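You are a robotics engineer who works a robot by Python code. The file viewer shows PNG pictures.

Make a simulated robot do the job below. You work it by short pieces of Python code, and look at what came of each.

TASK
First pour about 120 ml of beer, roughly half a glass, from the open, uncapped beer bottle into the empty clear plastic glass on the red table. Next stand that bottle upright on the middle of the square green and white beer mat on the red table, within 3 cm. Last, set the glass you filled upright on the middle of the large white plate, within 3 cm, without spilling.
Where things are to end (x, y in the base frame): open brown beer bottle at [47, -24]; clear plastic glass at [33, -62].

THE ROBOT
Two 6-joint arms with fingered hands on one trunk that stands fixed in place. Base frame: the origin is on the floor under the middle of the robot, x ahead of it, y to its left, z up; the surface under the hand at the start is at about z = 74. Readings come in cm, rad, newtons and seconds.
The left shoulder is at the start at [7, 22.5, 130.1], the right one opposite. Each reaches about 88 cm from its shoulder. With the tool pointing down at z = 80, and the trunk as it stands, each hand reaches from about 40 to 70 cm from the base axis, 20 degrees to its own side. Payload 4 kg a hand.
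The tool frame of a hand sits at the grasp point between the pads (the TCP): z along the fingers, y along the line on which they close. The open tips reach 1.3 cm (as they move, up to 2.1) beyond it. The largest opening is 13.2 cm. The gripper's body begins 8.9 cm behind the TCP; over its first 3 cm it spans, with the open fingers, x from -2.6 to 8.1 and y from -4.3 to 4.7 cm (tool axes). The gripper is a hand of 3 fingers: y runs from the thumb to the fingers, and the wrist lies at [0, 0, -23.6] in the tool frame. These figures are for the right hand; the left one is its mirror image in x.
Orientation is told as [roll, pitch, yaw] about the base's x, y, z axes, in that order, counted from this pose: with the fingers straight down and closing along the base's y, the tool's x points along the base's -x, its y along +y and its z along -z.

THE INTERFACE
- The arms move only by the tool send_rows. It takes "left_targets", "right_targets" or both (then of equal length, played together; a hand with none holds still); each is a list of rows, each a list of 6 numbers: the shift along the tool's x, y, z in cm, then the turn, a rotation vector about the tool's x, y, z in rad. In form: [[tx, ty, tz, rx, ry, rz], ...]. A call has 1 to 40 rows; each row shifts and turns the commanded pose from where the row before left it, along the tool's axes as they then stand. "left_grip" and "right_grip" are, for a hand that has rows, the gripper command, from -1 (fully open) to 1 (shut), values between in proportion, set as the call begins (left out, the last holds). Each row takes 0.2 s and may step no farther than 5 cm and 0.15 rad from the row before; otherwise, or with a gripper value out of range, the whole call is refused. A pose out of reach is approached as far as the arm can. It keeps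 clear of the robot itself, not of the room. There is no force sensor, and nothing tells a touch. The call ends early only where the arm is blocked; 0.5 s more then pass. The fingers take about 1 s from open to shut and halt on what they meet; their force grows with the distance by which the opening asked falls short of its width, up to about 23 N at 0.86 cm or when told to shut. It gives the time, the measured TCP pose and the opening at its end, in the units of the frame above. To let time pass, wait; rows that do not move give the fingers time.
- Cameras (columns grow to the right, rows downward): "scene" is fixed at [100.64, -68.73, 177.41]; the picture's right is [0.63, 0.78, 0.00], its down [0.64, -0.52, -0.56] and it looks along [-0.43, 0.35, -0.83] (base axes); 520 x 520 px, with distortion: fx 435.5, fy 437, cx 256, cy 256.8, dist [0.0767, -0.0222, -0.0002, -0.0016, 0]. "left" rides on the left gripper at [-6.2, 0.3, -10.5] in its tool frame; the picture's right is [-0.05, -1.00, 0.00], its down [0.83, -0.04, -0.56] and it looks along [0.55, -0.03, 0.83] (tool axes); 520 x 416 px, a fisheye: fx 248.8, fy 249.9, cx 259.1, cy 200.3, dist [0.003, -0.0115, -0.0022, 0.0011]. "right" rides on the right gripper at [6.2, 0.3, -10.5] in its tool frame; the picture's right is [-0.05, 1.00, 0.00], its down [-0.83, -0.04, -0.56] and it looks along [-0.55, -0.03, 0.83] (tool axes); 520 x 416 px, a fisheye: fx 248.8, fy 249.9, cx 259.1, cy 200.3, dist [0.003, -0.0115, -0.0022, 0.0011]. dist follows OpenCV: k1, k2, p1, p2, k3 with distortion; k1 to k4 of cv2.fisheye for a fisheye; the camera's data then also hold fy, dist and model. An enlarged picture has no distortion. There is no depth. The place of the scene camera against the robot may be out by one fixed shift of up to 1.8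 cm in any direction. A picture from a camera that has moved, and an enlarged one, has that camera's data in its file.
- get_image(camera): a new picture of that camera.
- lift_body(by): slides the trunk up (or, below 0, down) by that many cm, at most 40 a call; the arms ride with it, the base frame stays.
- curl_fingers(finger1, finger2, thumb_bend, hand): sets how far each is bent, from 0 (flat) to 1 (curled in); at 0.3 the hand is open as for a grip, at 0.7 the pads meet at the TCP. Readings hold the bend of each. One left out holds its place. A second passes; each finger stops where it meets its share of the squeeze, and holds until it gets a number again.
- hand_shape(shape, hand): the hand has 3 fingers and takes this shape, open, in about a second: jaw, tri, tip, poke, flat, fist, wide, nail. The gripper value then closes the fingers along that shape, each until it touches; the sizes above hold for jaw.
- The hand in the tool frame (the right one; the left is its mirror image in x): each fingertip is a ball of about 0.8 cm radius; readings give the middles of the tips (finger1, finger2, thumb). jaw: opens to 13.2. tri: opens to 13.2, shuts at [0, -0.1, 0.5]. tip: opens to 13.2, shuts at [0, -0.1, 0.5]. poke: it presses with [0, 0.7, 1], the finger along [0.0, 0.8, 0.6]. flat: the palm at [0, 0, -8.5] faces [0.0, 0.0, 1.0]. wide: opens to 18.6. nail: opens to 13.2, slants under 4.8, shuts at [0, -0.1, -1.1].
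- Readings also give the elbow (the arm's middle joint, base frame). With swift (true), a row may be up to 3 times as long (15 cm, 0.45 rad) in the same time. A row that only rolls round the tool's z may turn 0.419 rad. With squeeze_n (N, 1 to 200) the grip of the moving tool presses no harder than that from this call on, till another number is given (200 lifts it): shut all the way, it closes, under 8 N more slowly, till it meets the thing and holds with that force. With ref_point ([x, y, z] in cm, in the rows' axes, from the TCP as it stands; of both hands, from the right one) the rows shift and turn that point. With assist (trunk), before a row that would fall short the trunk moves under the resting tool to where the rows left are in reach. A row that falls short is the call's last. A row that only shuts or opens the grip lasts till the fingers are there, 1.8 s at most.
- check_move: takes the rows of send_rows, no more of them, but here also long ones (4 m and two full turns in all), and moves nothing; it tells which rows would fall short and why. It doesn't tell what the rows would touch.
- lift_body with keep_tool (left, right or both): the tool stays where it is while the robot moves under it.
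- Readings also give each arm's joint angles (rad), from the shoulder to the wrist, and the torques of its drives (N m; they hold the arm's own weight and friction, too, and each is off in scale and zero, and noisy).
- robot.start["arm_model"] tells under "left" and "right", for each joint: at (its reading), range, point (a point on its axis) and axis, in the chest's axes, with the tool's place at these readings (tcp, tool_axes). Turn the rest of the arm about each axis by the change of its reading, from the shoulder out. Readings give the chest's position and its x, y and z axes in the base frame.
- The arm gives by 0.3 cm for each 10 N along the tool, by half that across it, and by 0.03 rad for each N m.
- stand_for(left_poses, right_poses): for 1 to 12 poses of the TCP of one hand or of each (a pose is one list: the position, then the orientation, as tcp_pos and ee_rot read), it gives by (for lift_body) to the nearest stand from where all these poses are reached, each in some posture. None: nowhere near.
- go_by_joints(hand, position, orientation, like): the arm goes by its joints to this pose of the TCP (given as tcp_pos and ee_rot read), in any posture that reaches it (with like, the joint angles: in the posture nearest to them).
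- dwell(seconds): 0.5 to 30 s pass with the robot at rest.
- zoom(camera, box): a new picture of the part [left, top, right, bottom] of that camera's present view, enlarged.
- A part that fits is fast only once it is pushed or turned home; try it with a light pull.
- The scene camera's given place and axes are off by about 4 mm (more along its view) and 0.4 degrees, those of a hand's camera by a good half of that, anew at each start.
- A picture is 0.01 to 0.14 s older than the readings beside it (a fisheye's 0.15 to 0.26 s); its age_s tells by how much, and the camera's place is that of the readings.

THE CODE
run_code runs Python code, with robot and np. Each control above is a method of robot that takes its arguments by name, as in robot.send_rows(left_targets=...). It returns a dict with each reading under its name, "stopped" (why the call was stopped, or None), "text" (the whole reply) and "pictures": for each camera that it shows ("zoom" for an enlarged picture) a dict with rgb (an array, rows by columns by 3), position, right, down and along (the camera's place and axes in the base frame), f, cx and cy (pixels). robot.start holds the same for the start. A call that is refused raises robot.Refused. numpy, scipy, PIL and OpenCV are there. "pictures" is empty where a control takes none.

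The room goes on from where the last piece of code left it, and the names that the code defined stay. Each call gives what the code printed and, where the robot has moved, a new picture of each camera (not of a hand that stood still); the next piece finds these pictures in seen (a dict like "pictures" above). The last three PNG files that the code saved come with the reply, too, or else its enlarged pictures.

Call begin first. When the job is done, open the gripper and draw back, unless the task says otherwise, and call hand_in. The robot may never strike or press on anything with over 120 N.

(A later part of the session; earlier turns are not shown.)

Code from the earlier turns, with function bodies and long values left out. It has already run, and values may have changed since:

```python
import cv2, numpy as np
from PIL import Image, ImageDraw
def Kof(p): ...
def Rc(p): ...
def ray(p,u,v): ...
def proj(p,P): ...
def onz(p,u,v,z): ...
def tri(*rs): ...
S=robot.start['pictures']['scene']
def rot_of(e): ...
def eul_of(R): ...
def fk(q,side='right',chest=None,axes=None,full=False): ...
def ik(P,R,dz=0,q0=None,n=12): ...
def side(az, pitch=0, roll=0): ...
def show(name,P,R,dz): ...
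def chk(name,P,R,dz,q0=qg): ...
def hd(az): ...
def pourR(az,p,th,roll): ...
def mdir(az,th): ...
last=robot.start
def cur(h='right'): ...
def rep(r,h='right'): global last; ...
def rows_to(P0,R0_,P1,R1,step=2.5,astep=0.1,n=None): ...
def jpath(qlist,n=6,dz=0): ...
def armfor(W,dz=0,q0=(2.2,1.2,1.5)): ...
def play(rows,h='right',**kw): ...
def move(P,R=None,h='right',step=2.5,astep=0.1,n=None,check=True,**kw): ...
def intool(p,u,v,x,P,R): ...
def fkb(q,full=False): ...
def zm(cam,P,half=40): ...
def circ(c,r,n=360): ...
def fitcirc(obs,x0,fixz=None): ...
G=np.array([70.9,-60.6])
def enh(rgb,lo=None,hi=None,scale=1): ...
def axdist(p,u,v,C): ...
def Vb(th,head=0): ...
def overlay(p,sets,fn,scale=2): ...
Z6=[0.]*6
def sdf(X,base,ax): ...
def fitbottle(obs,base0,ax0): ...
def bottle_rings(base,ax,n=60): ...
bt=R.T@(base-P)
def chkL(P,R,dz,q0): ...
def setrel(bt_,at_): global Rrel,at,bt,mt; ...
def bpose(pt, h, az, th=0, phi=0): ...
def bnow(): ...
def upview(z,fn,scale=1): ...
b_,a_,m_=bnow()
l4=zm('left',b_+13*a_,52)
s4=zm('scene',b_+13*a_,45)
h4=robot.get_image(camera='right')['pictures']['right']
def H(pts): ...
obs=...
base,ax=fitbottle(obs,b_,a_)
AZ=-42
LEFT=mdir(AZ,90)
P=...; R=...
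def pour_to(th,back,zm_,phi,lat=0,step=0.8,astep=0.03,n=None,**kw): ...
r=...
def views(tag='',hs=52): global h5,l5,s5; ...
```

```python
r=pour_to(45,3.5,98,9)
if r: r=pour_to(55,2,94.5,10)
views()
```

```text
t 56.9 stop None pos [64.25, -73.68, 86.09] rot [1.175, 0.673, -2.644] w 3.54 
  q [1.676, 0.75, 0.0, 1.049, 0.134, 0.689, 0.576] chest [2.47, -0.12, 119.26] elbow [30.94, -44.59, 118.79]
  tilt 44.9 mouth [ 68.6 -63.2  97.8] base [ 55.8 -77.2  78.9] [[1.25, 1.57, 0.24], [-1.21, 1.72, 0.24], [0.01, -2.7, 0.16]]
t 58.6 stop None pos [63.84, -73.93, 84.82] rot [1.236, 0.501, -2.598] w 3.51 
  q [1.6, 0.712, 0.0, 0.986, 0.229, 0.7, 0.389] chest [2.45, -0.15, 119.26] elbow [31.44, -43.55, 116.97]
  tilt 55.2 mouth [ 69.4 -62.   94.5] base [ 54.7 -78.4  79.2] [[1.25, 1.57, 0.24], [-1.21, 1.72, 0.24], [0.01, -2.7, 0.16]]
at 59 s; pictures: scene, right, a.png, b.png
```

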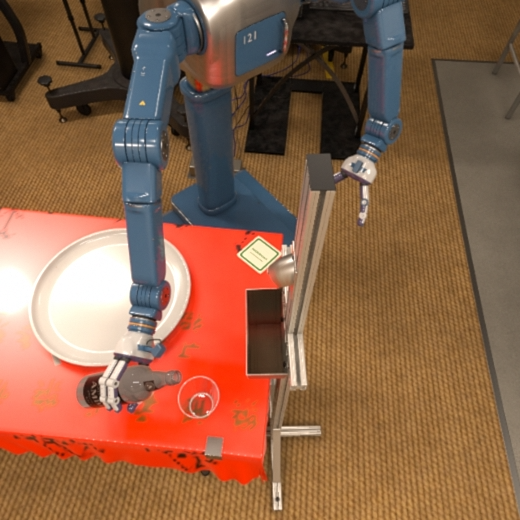

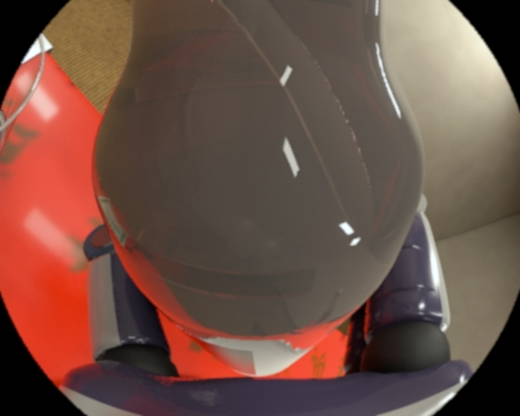

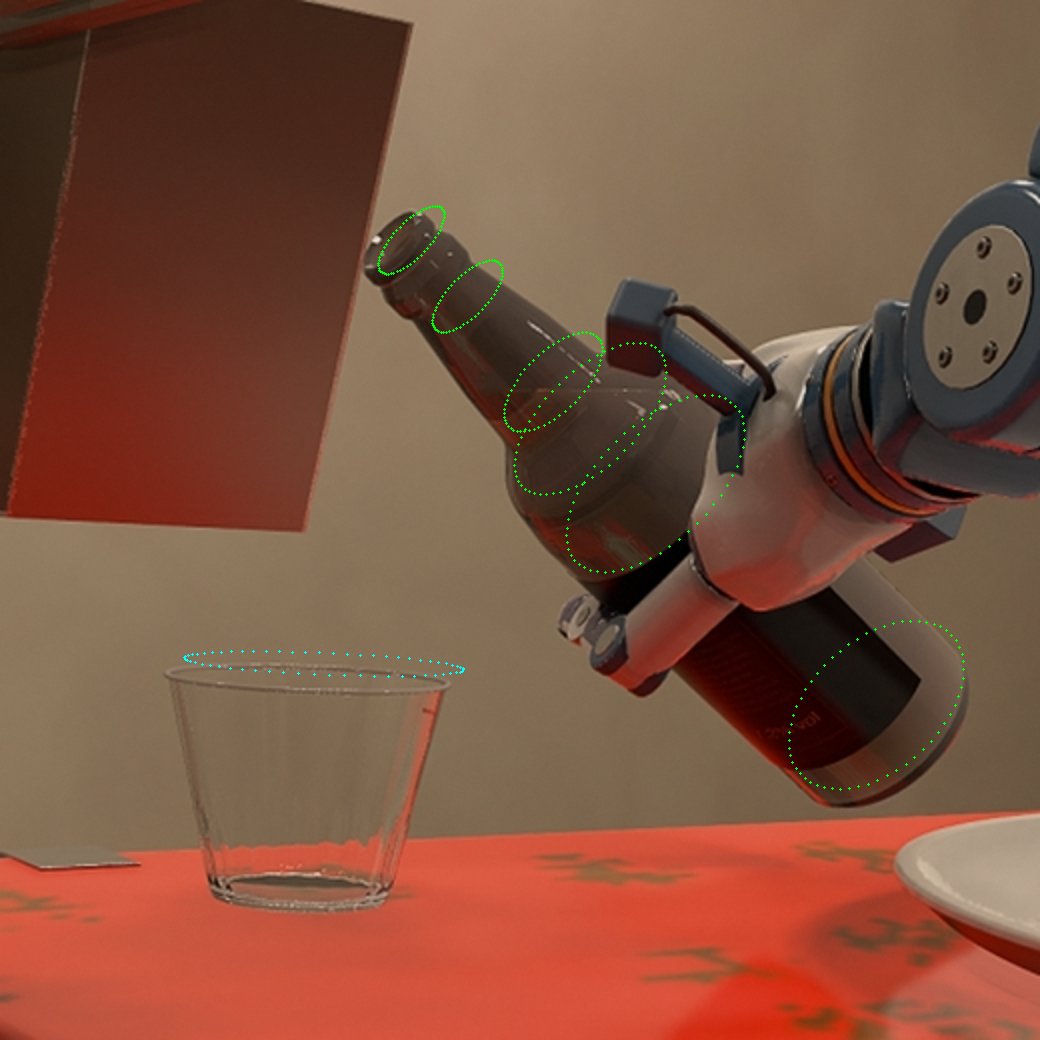

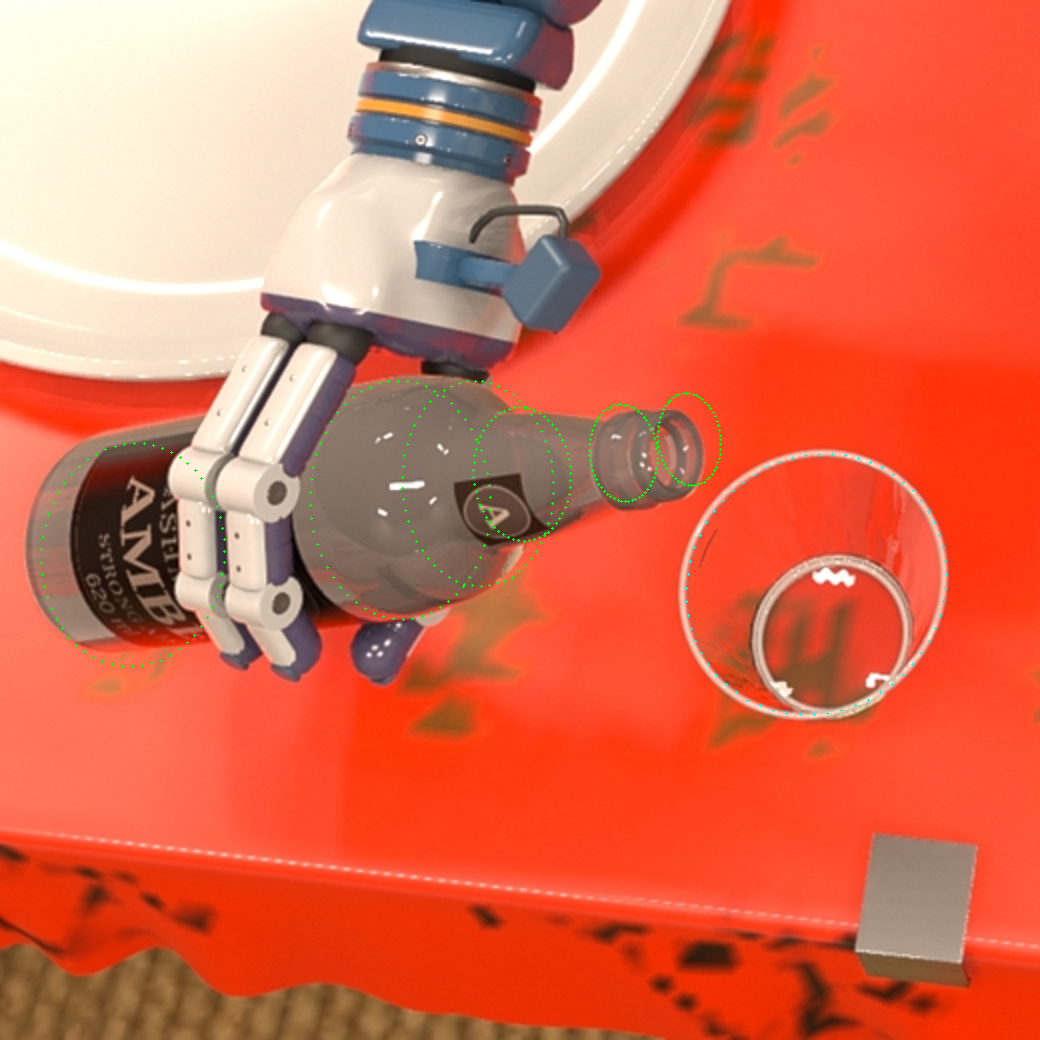

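```python
r=pour_to(63,1.5,91.8,11,lat=-0.2,astep=0.02)
if r: r=pour_to(70,1.3,89.2,12,lat=-0.2,astep=0.015)
views(hs=45)
```

```text
t 60.4 stop None pos [63.48, -74.34, 83.79] rot [1.261, 0.364, -2.58] w 3.49 
  q [1.55, 0.693, 0.0, 0.939, 0.295, 0.695, 0.236] chest [2.44, -0.14, 119.26] elbow [32.1, -43.31, 115.88]
  tilt 63.1 mouth [ 69.8 -61.5  91.7] base [ 53.8 -79.3  79.6] [[1.26, 1.69, 0.28], [-1.21, 1.72, 0.24], [0.01, -2.7, 0.16]]
t 62.5 stop None pos [63.14, -74.93, 82.98] rot [1.284, 0.246, -2.568] w 3.49 
  q [1.497, 0.675, 0.0, 0.885, 0.356, 0.693, 0.103] chest [2.44, -0.13, 119.26] elbow [31.62, -42.96, 114.33]
  tilt 69.9 mouth [ 70.1 -61.5  89.3] base [ 53.2 -80.2  80.1] [[1.18, 1.57, 0.3], [-1.21, 1.72, 0.24], [-0.06, -2.78, 0.23]]
at 63 s; pictures: scene, right, a.png, b.png
```

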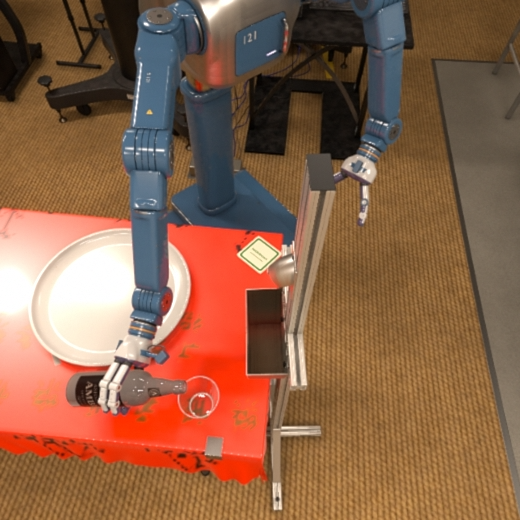

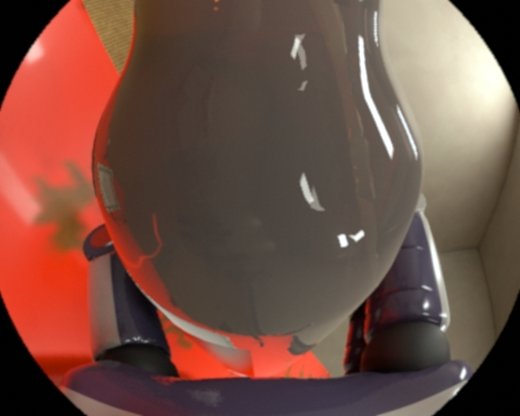

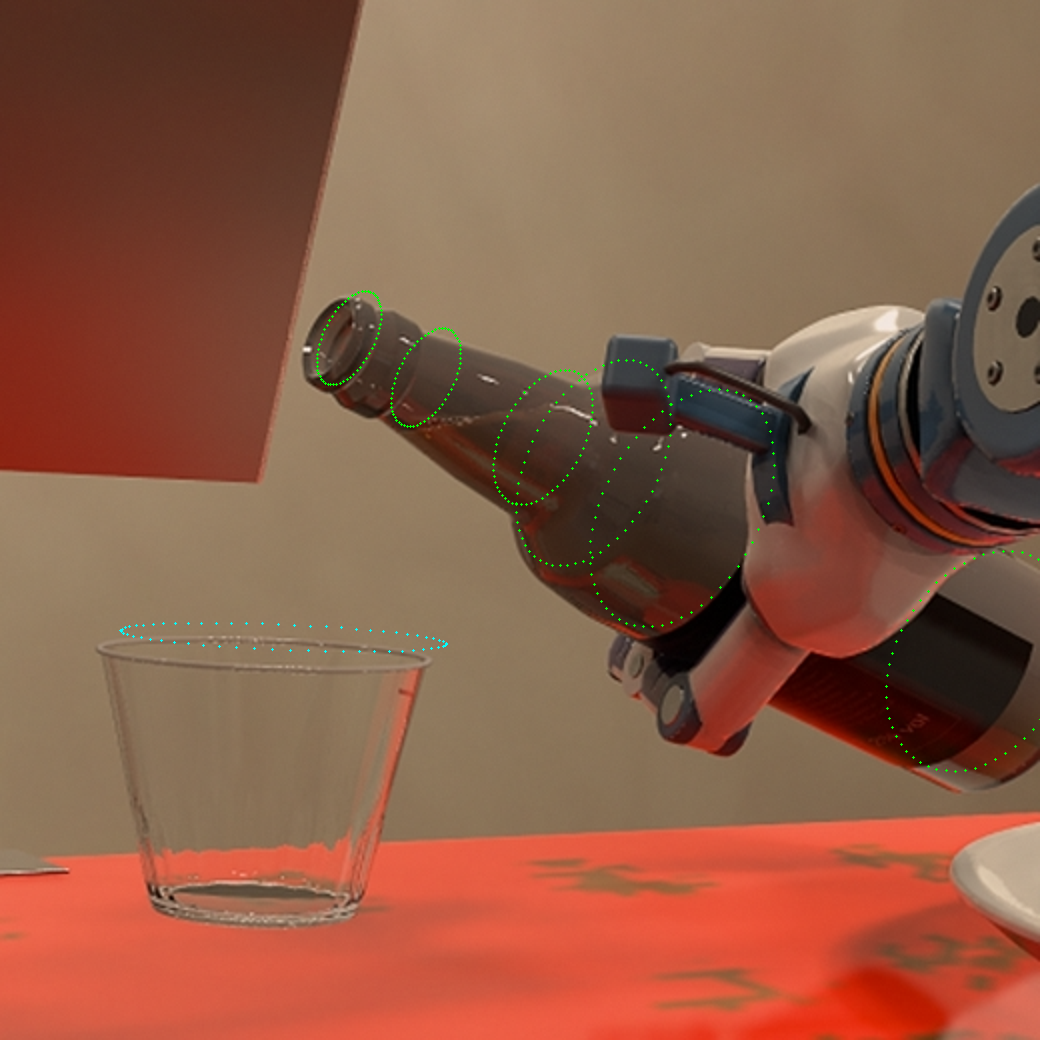

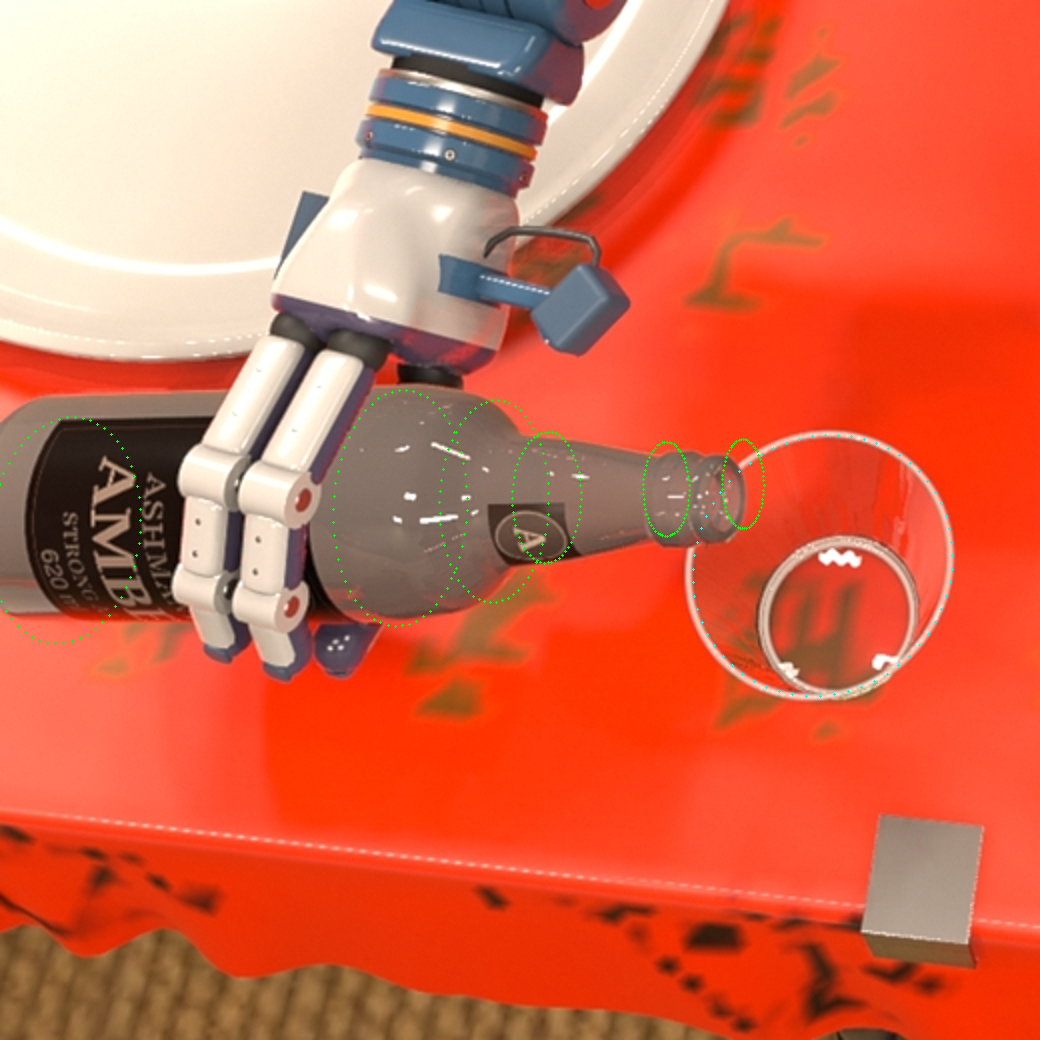

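```python
r=pour_to(73,1.0,87.6,12,lat=-0.2,astep=0.01)
if r: r=pour_to(75,0.9,86.7,12,lat=-0.2,astep=0.007)
r=rep(robot.dwell(seconds=1))
def rin(z): return 2.56+0.272*(z-74.7)
def Vg(z): h=z-74.7;r0=2.56;r1=rin(z);return np.pi/3*h*(r0*r0+r0*r1+r1*r1)
from scipy.optimize import brentq
def zV(V): return brentq(lambda z:Vg(z)-V,74.7,83)
print(Vg(80.35),[round(zV(v),2) for v in (30,60,90,120,150)])
pL=robot.get_image(camera='left')['pictures']['left'];u,v=proj(pL,np.r_[G,81])[0];boxL=[int(u-42),int(v-42),int(u+42),int(v+42)]
u,v=proj(S,np.r_[G,80])[0];boxS=[int(u-43),int(v-43),int(u+43),int(v+43)]
def look(scale=2):
    global lz,sz
    lz=robot.zoom(camera='left',box=boxL)['pictures']['zoom'];sz=robot.zoom(camera='scene',box=boxS)['pictures']['zoom']
    upview(lz,'a.png',scale);Image.fromarray(sz['rgb']).save('b.png')
look()
```

```text
t 64.9 stop None pos [62.99, -74.82, 82.02] rot [1.288, 0.189, -2.564] w 3.48 
  q [1.461, 0.661, 0.0, 0.859, 0.391, 0.693, 0.047] chest [2.47, -0.16, 119.26] elbow [32.23, -42.15, 113.38]
  tilt 73.2 mouth [ 70.1 -61.2  87.5] base [ 53.  -80.2  79.7] [[1.18, 1.57, 0.3], [-1.21, 1.72, 0.24], [-0.06, -2.78, 0.23]]
t 66.4 stop None pos [62.78, -74.92, 81.68] rot [1.302, 0.16, -2.56] w 3.48 
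  q [1.435, 0.649, 0.0, 0.833, 0.419, 0.7, 0.012] chest [2.46, -0.13, 119.26] elbow [32.09, -42.14, 112.77]
  tilt 75.0 mouth [ 70.  -61.1  86.7] base [ 52.7 -80.4  79.7] [[1.18, 1.57, 0.3], [-1.21, 1.72, 0.24], [-0.06, -2.78, 0.23]]
t 67.4 stop None pos [62.76, -74.96, 81.7] rot [1.303, 0.16, -2.563] w 3.48 
  q [1.436, 0.651, 0.0, 0.833, 0.417, 0.7, 0.012] chest [2.45, -0.14, 119.26] elbow [32.03, -42.01, 112.85]
200.1322875926975 [75.98, 77.0, 77.88, 78.64, 79.33]
at 67 s; pictures: scene, right, a.png, b.png
```

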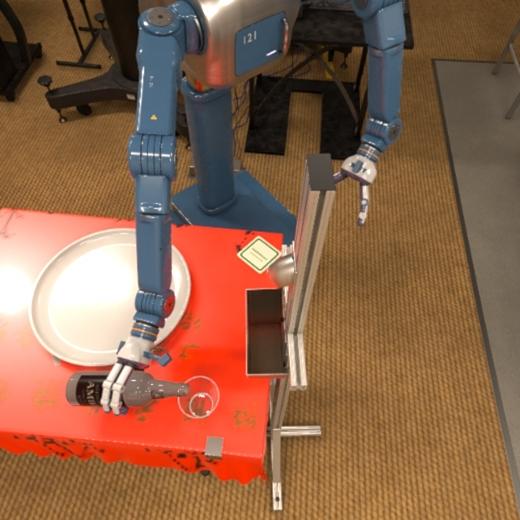

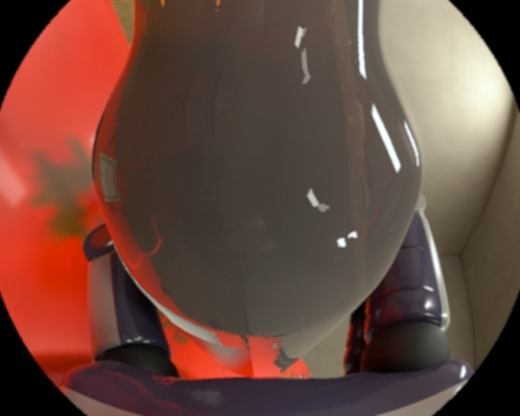

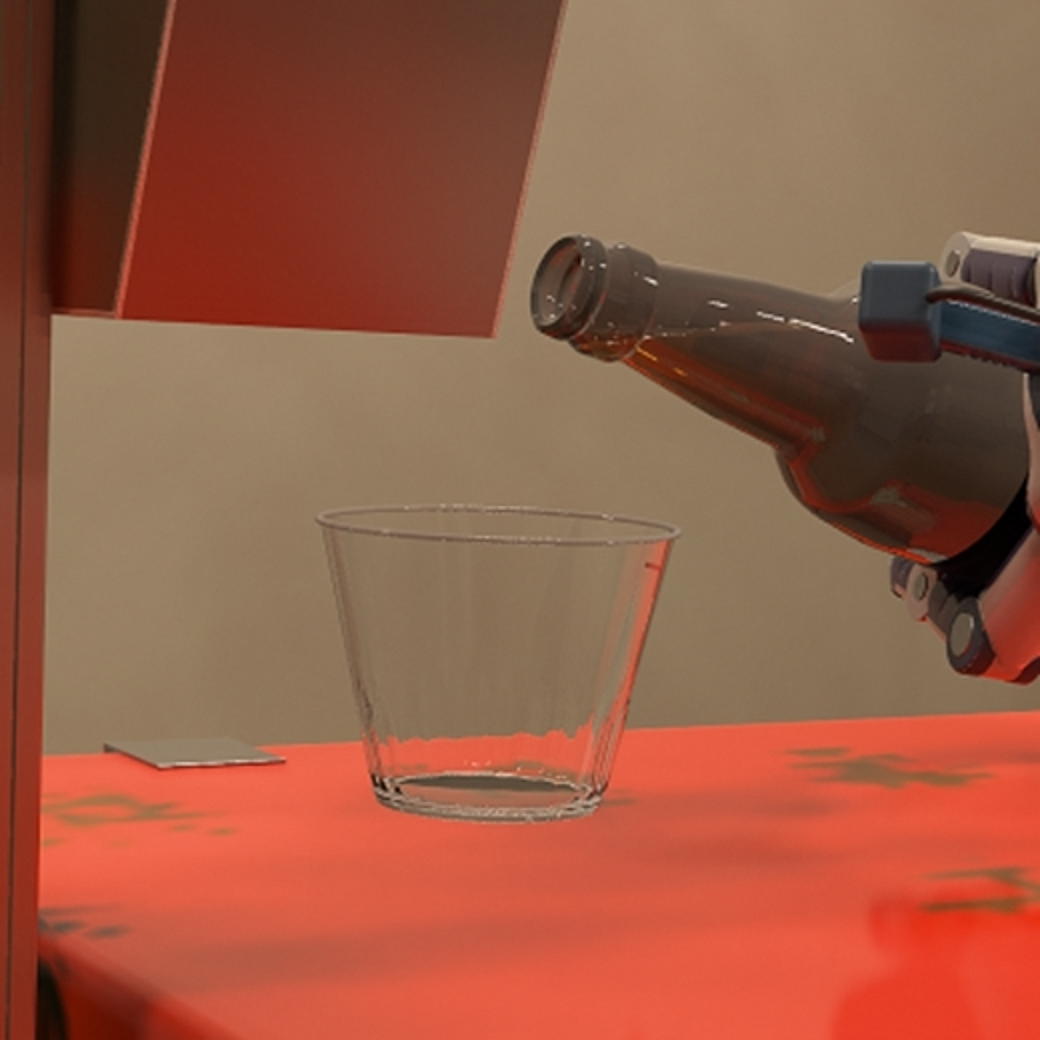

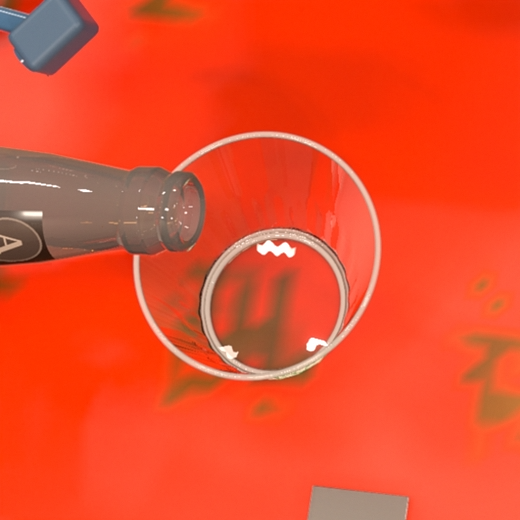

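```python
print('mouth',onz(sz,186,212,86.9),(onz(sz,186,212,86.9)[:2]-G)@np.c_[LEFT[:2],hd(AZ)[:2]])
lz0=lz;sz0=sz
def tilt(deg,n=3,shift=(0,0,0),wait=4):
    P,R=cur();rv=R.T@(-hd(AZ))*np.radians(deg)/n;d=R.T@np.array(shift,float)/n
    rows=[[float(x) for x in np.r_[d,rv]]]*n+[Z6]*wait
    r=robot.send_rows(right_targets=rows,ref_point=[float(x) for x in mt])
    global last;last=r
    b_,a_,m_=bnow();print('t',r['clock'],r['stopped'],'tilt %.2f'%np.degrees(np.arccos(a_[2])),'mouth',m_.round(2),r['right_fingertips'])
    return r
r=tilt(1.5,4,shift=0.4*LEFT+[0,0,-0.5])
look()
```

```text
mouth [ 69.963 -62.252  86.9  ] [-1.855  0.41 ]
t 69.0 None tilt 76.48 mouth [ 70.27 -60.73  86.2 ] [[1.18, 1.57, 0.3], [-1.21, 1.72, 0.24], [-0.06, -2.78, 0.23]]
at 69 s; pictures: scene, a.png, b.png
```

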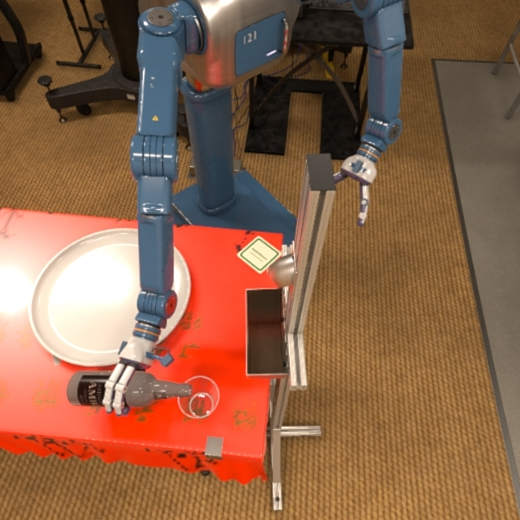

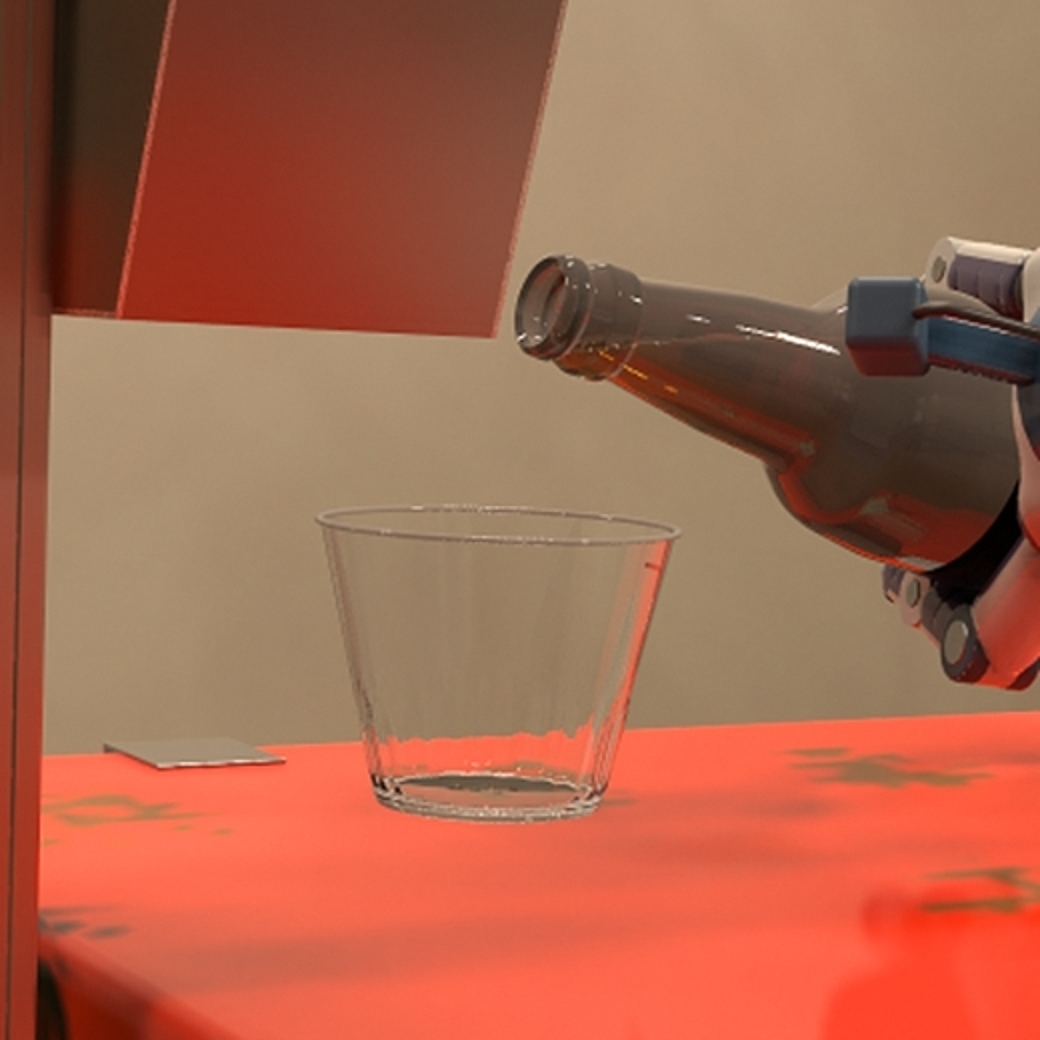

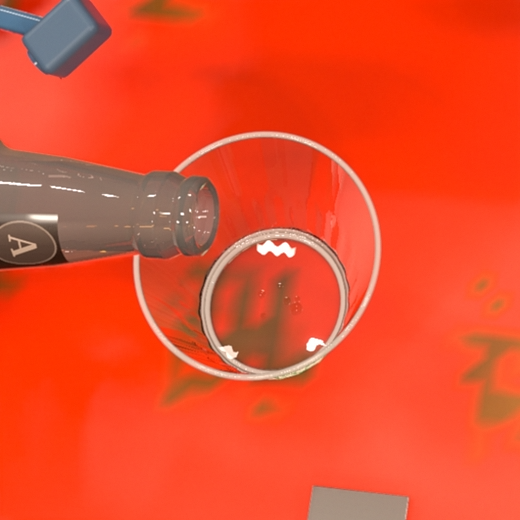

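```python
r=tilt(2.0,5,shift=[0,0,-0.4],wait=4)
look()
```

```text
t 71.1 None tilt 78.38 mouth [ 70.31 -60.75  85.84] [[1.19, 1.29, 0.19], [-1.23, 1.37, 0.27], [0.06, -2.88, 0.15]]
at 71 s; pictures: scene, a.png, b.png
```

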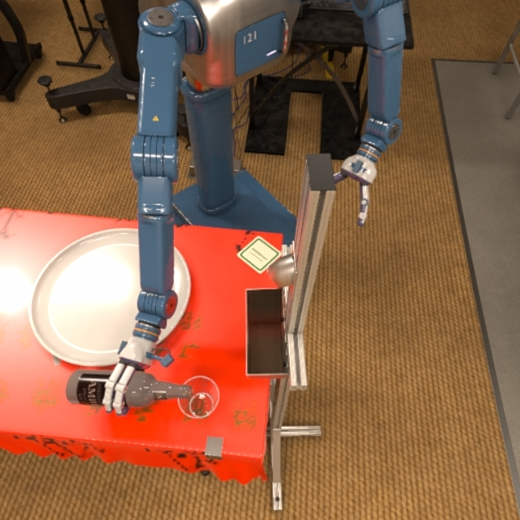

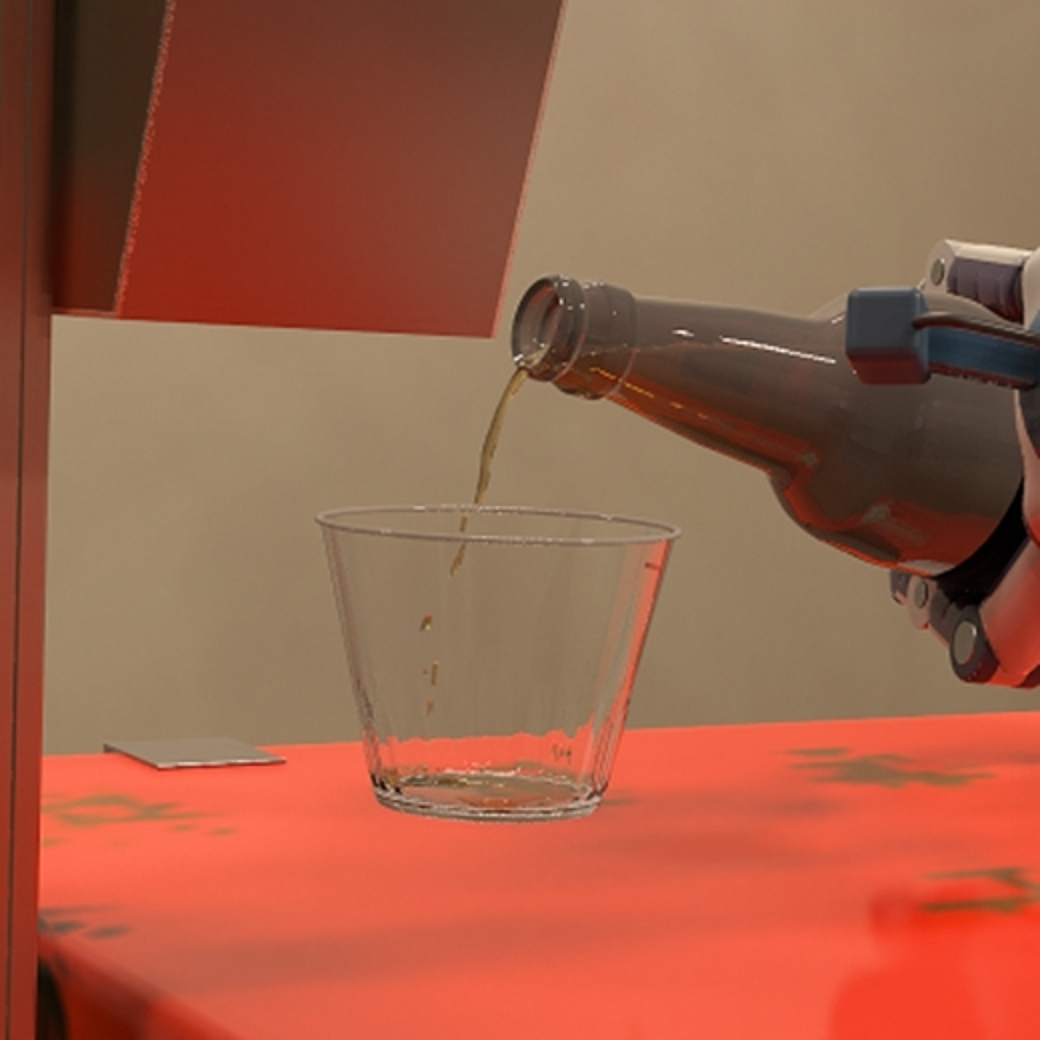

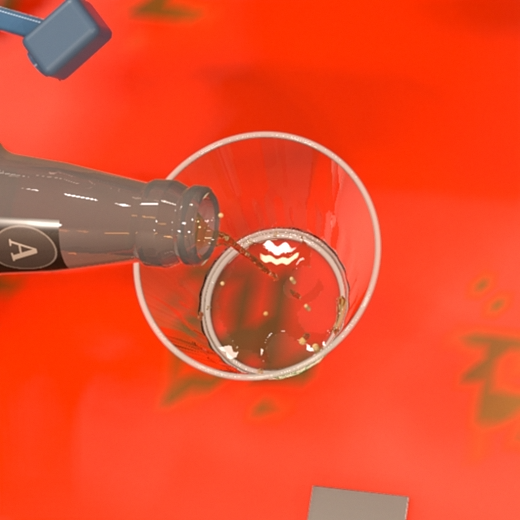

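```python
r=tilt(1.5,5,shift=-0.5*LEFT+[0,0,-0.4],wait=8)
look()
```

```text
t 76.4 None tilt 79.90 mouth [ 69.99 -61.22  85.3 ] [[1.19, 1.29, 0.19], [-1.23, 1.37, 0.27], [0.06, -2.88, 0.15]]
at 76 s; pictures: scene, right, a.png, b.png
```

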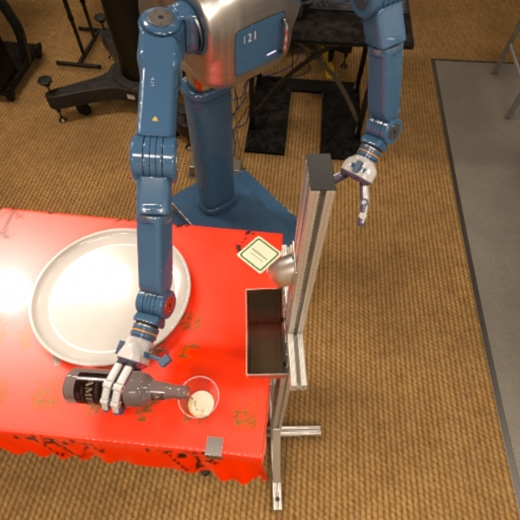

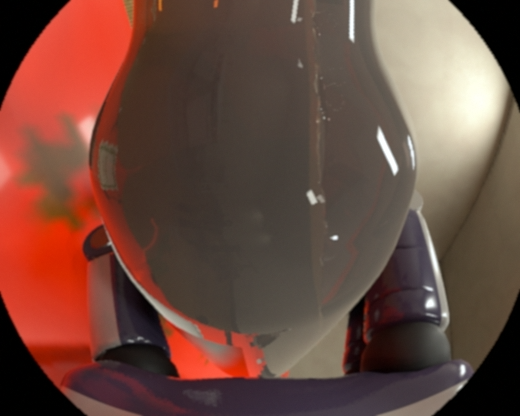

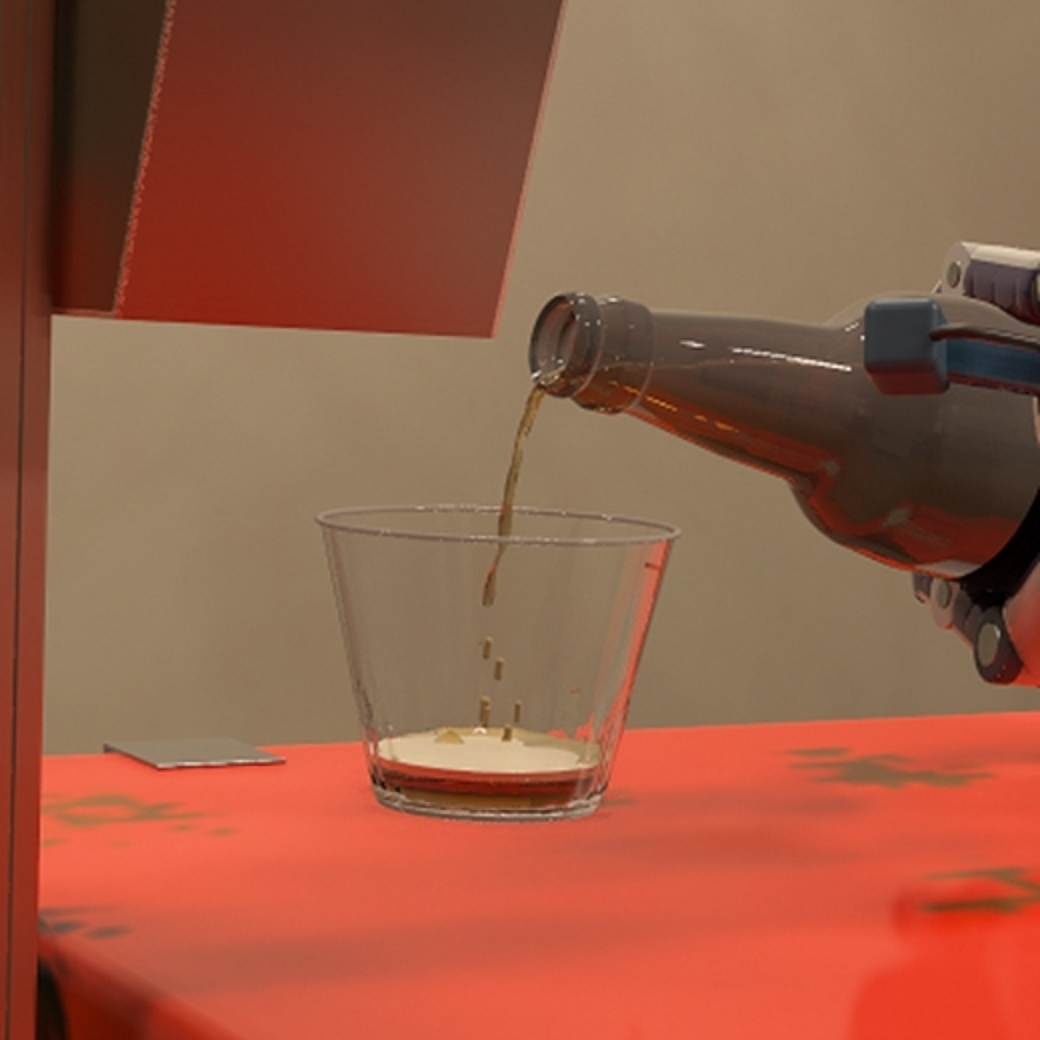

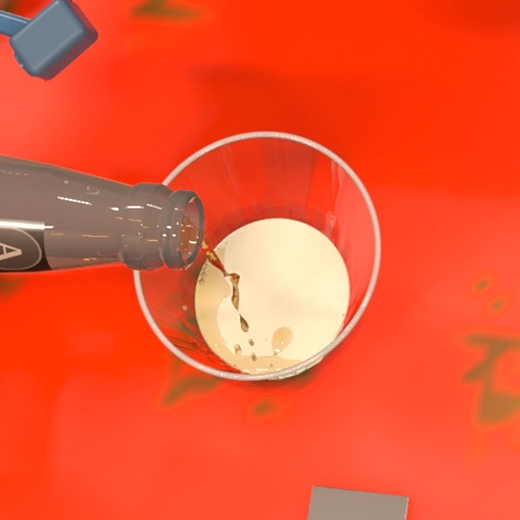

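```python
def look():
    global lz,sz
    lz=robot.zoom(camera='left',box=boxL)['pictures']['zoom'];sz=robot.zoom(camera='scene',box=boxS)['pictures']['zoom']
    im=Image.fromarray(lz['rgb'][::-1,::-1]).resize((1040,1040),Image.BICUBIC);d=ImageDraw.Draw(im)
    for V in (30,60,90,120,150):
        v=540+(81.2-zV(V))*40.6;d.line([470,v,490,v],fill='cyan');d.text((445,v-5),str(V),fill='cyan')
    im.crop((240,220,900,880)).save('a.png');Image.fromarray(sz['rgb']).save('b.png')
r=tilt(1.3,4,shift=[0,0,-0.3],wait=6)
look()
```

```text
t 81.1 None tilt 81.20 mouth [ 69.87 -61.12  85.08] [[1.19, 1.29, 0.19], [-1.23, 1.37, 0.27], [0.06, -2.88, 0.15]]
at 81 s; pictures: scene, a.png, b.png
```

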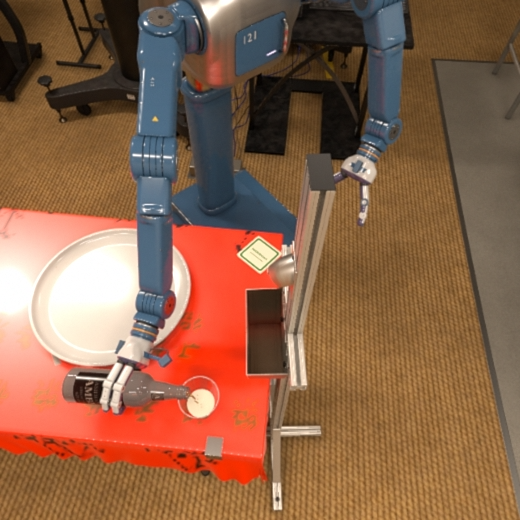

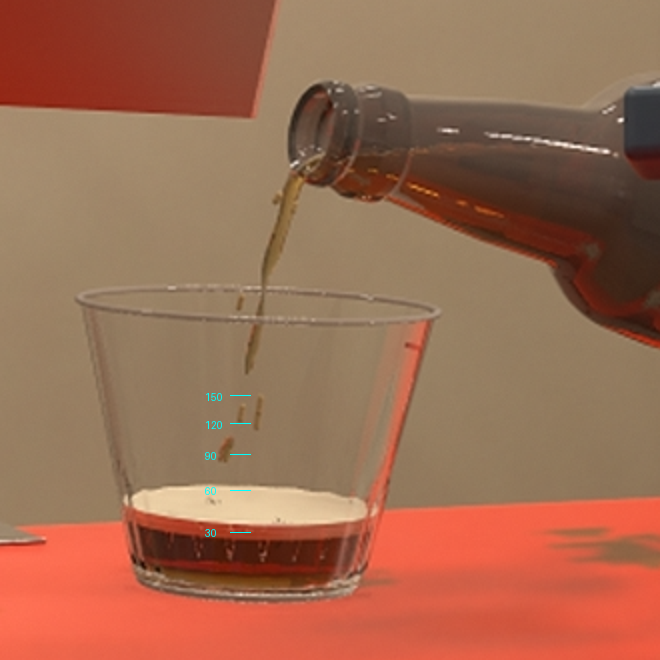

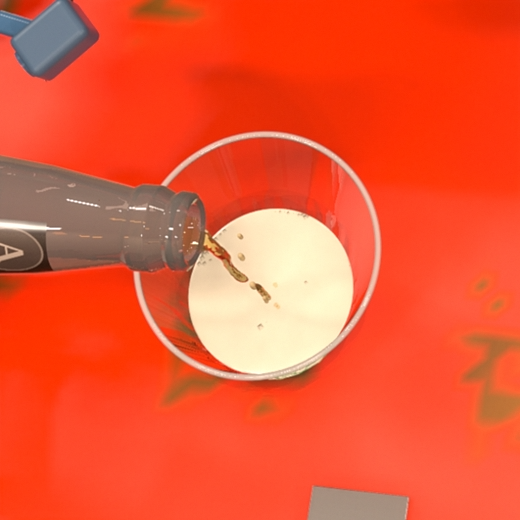

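```python
r=tilt(1.0,4,shift=[0,0,-0.3],wait=7)
look()
```

```text
t 86.0 None tilt 82.27 mouth [ 69.94 -61.11  84.74] [[1.19, 1.29, 0.19], [-1.23, 1.37, 0.27], [0.06, -2.88, 0.15]]
at 86 s; pictures: scene, a.png, b.png
```

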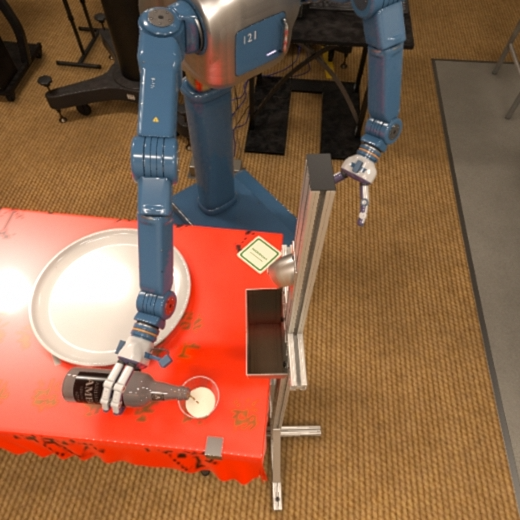

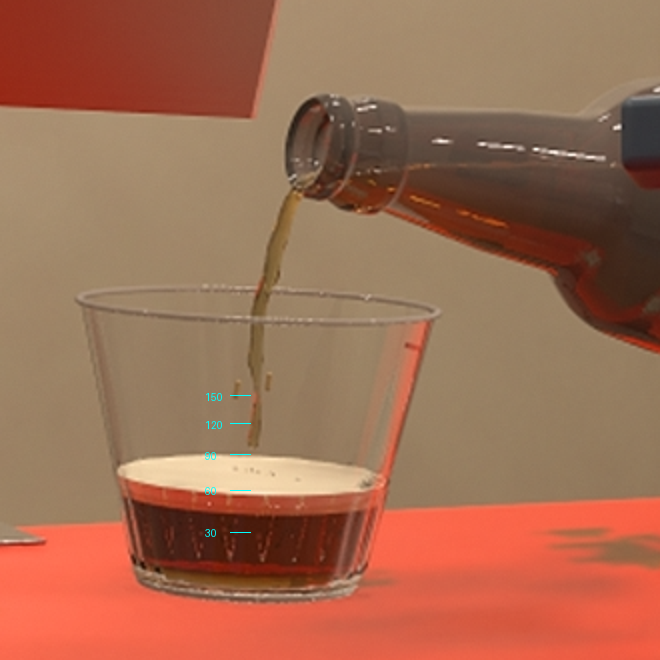

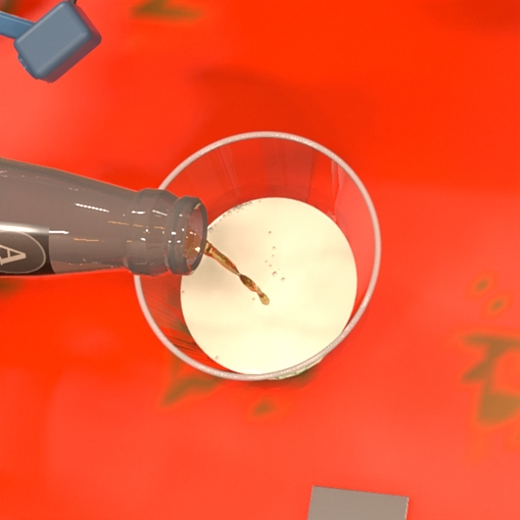

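```python
r=tilt(0.7,3,shift=[0,0,-0.3],wait=10)
look()
```

```text
t 91.3 None tilt 82.73 mouth [ 69.93 -61.08  84.66] [[1.19, 1.29, 0.19], [-1.23, 1.37, 0.27], [-0.07, -2.79, 0.2]]
at 91 s; pictures: scene, a.png, b.png
```

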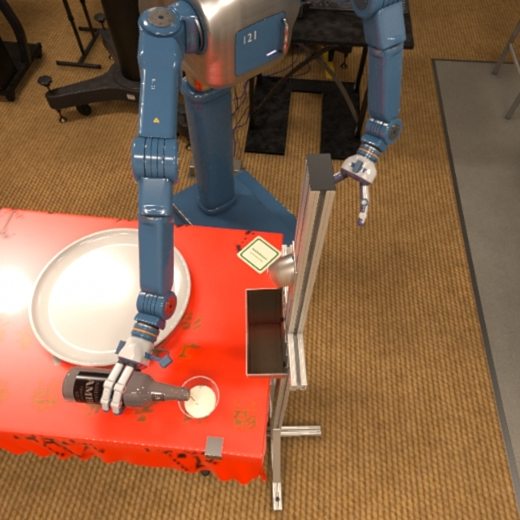

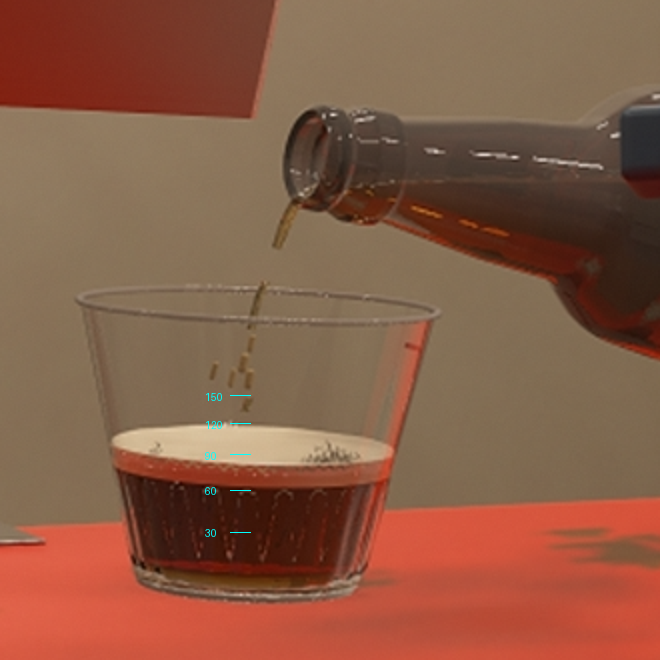

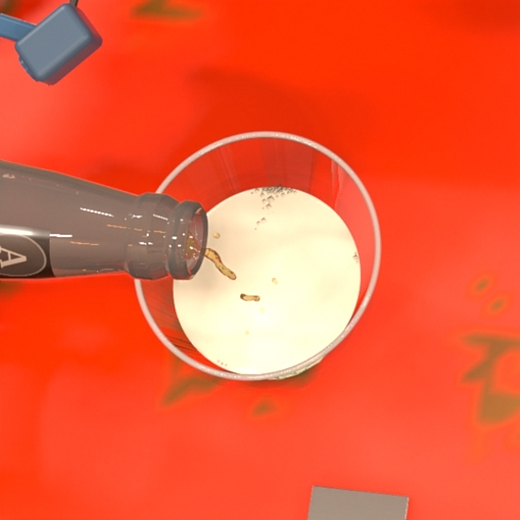

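```python
r=tilt(1.2,4,shift=[0,0,-0.2],wait=10)
look()
```

```text
t 96.8 None tilt 83.91 mouth [ 70.01 -61.1   84.34] [[1.19, 1.29, 0.19], [-1.23, 1.39, 0.13], [-0.07, -2.79, 0.2]]
at 97 s; pictures: scene, a.png, b.png
```

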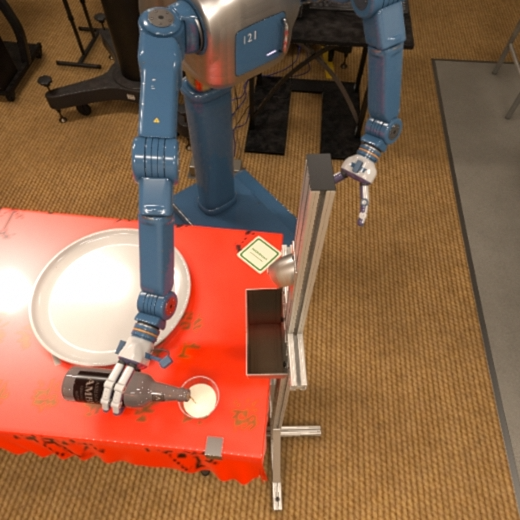

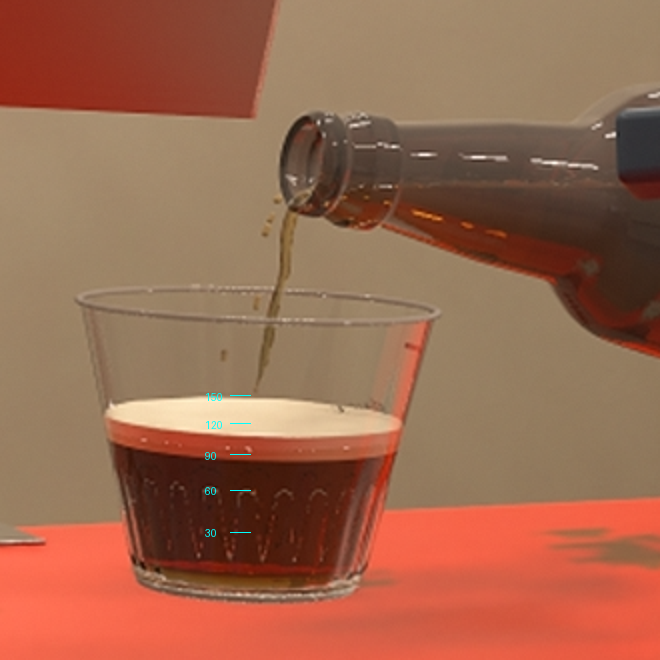

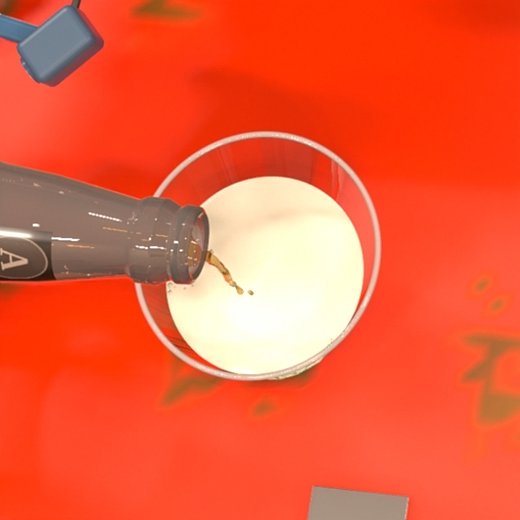

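```python
r=tilt(0.6,3,wait=5)
look()
```

```text
t 101.1 None tilt 84.33 mouth [ 69.89 -61.27  84.49] [[1.19, 1.29, 0.19], [-1.23, 1.39, 0.13], [-0.07, -2.79, 0.2]]
at 101 s; pictures: scene, a.png, b.png
```

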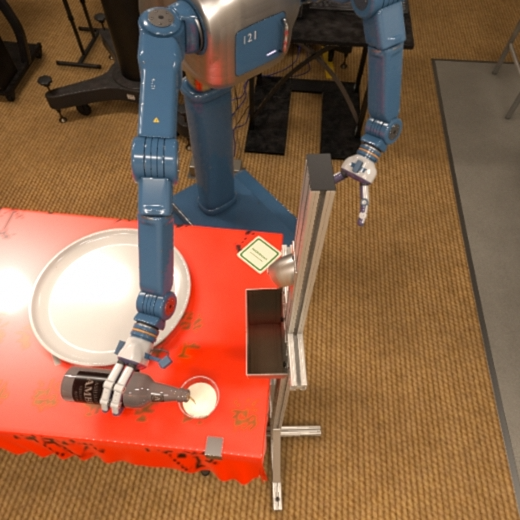

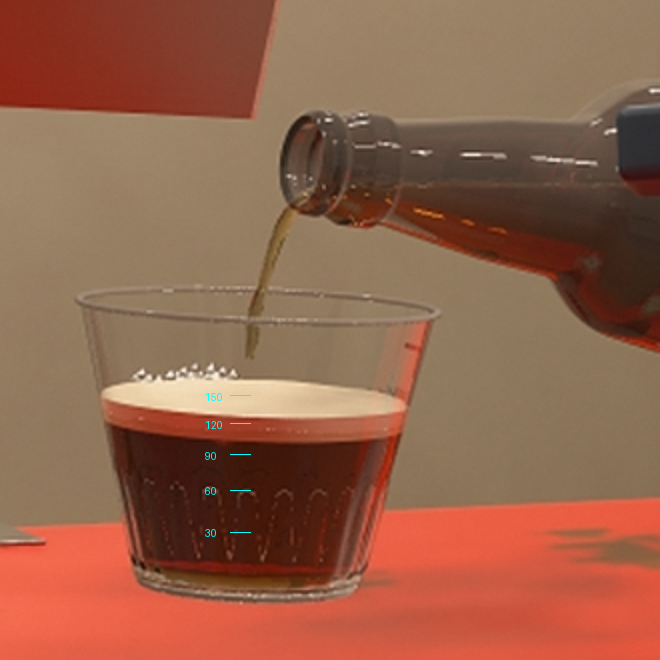

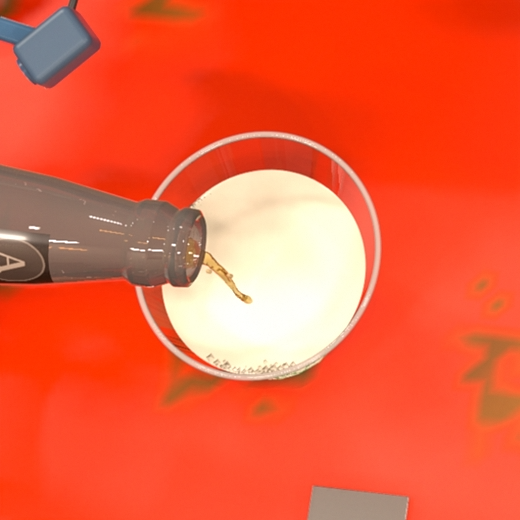

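```python
r=tilt(-7,5,shift=[0,0,1.9],wait=5)
look();Image.open('a.png').save('c.png')
r=rep(robot.dwell(seconds=12))
look()
```

```text
t 105.8 None tilt 77.54 mouth [ 69.87 -61.34  86.25] [[1.19, 1.29, 0.19], [-1.2, 1.29, 0.18], [-0.07, -2.79, 0.2]]
t 118.2 stop None pos [62.47, -75.25, 81.94] rot [1.312, 0.116, -2.562] w 3.43 
  q [1.442, 0.654, 0.0, 0.841, 0.429, 0.716, -0.042] chest [2.43, -0.12, 119.26] elbow [31.8, -42.14, 112.93]
at 118 s; pictures: scene, right, c.png, a.png, b.png
```

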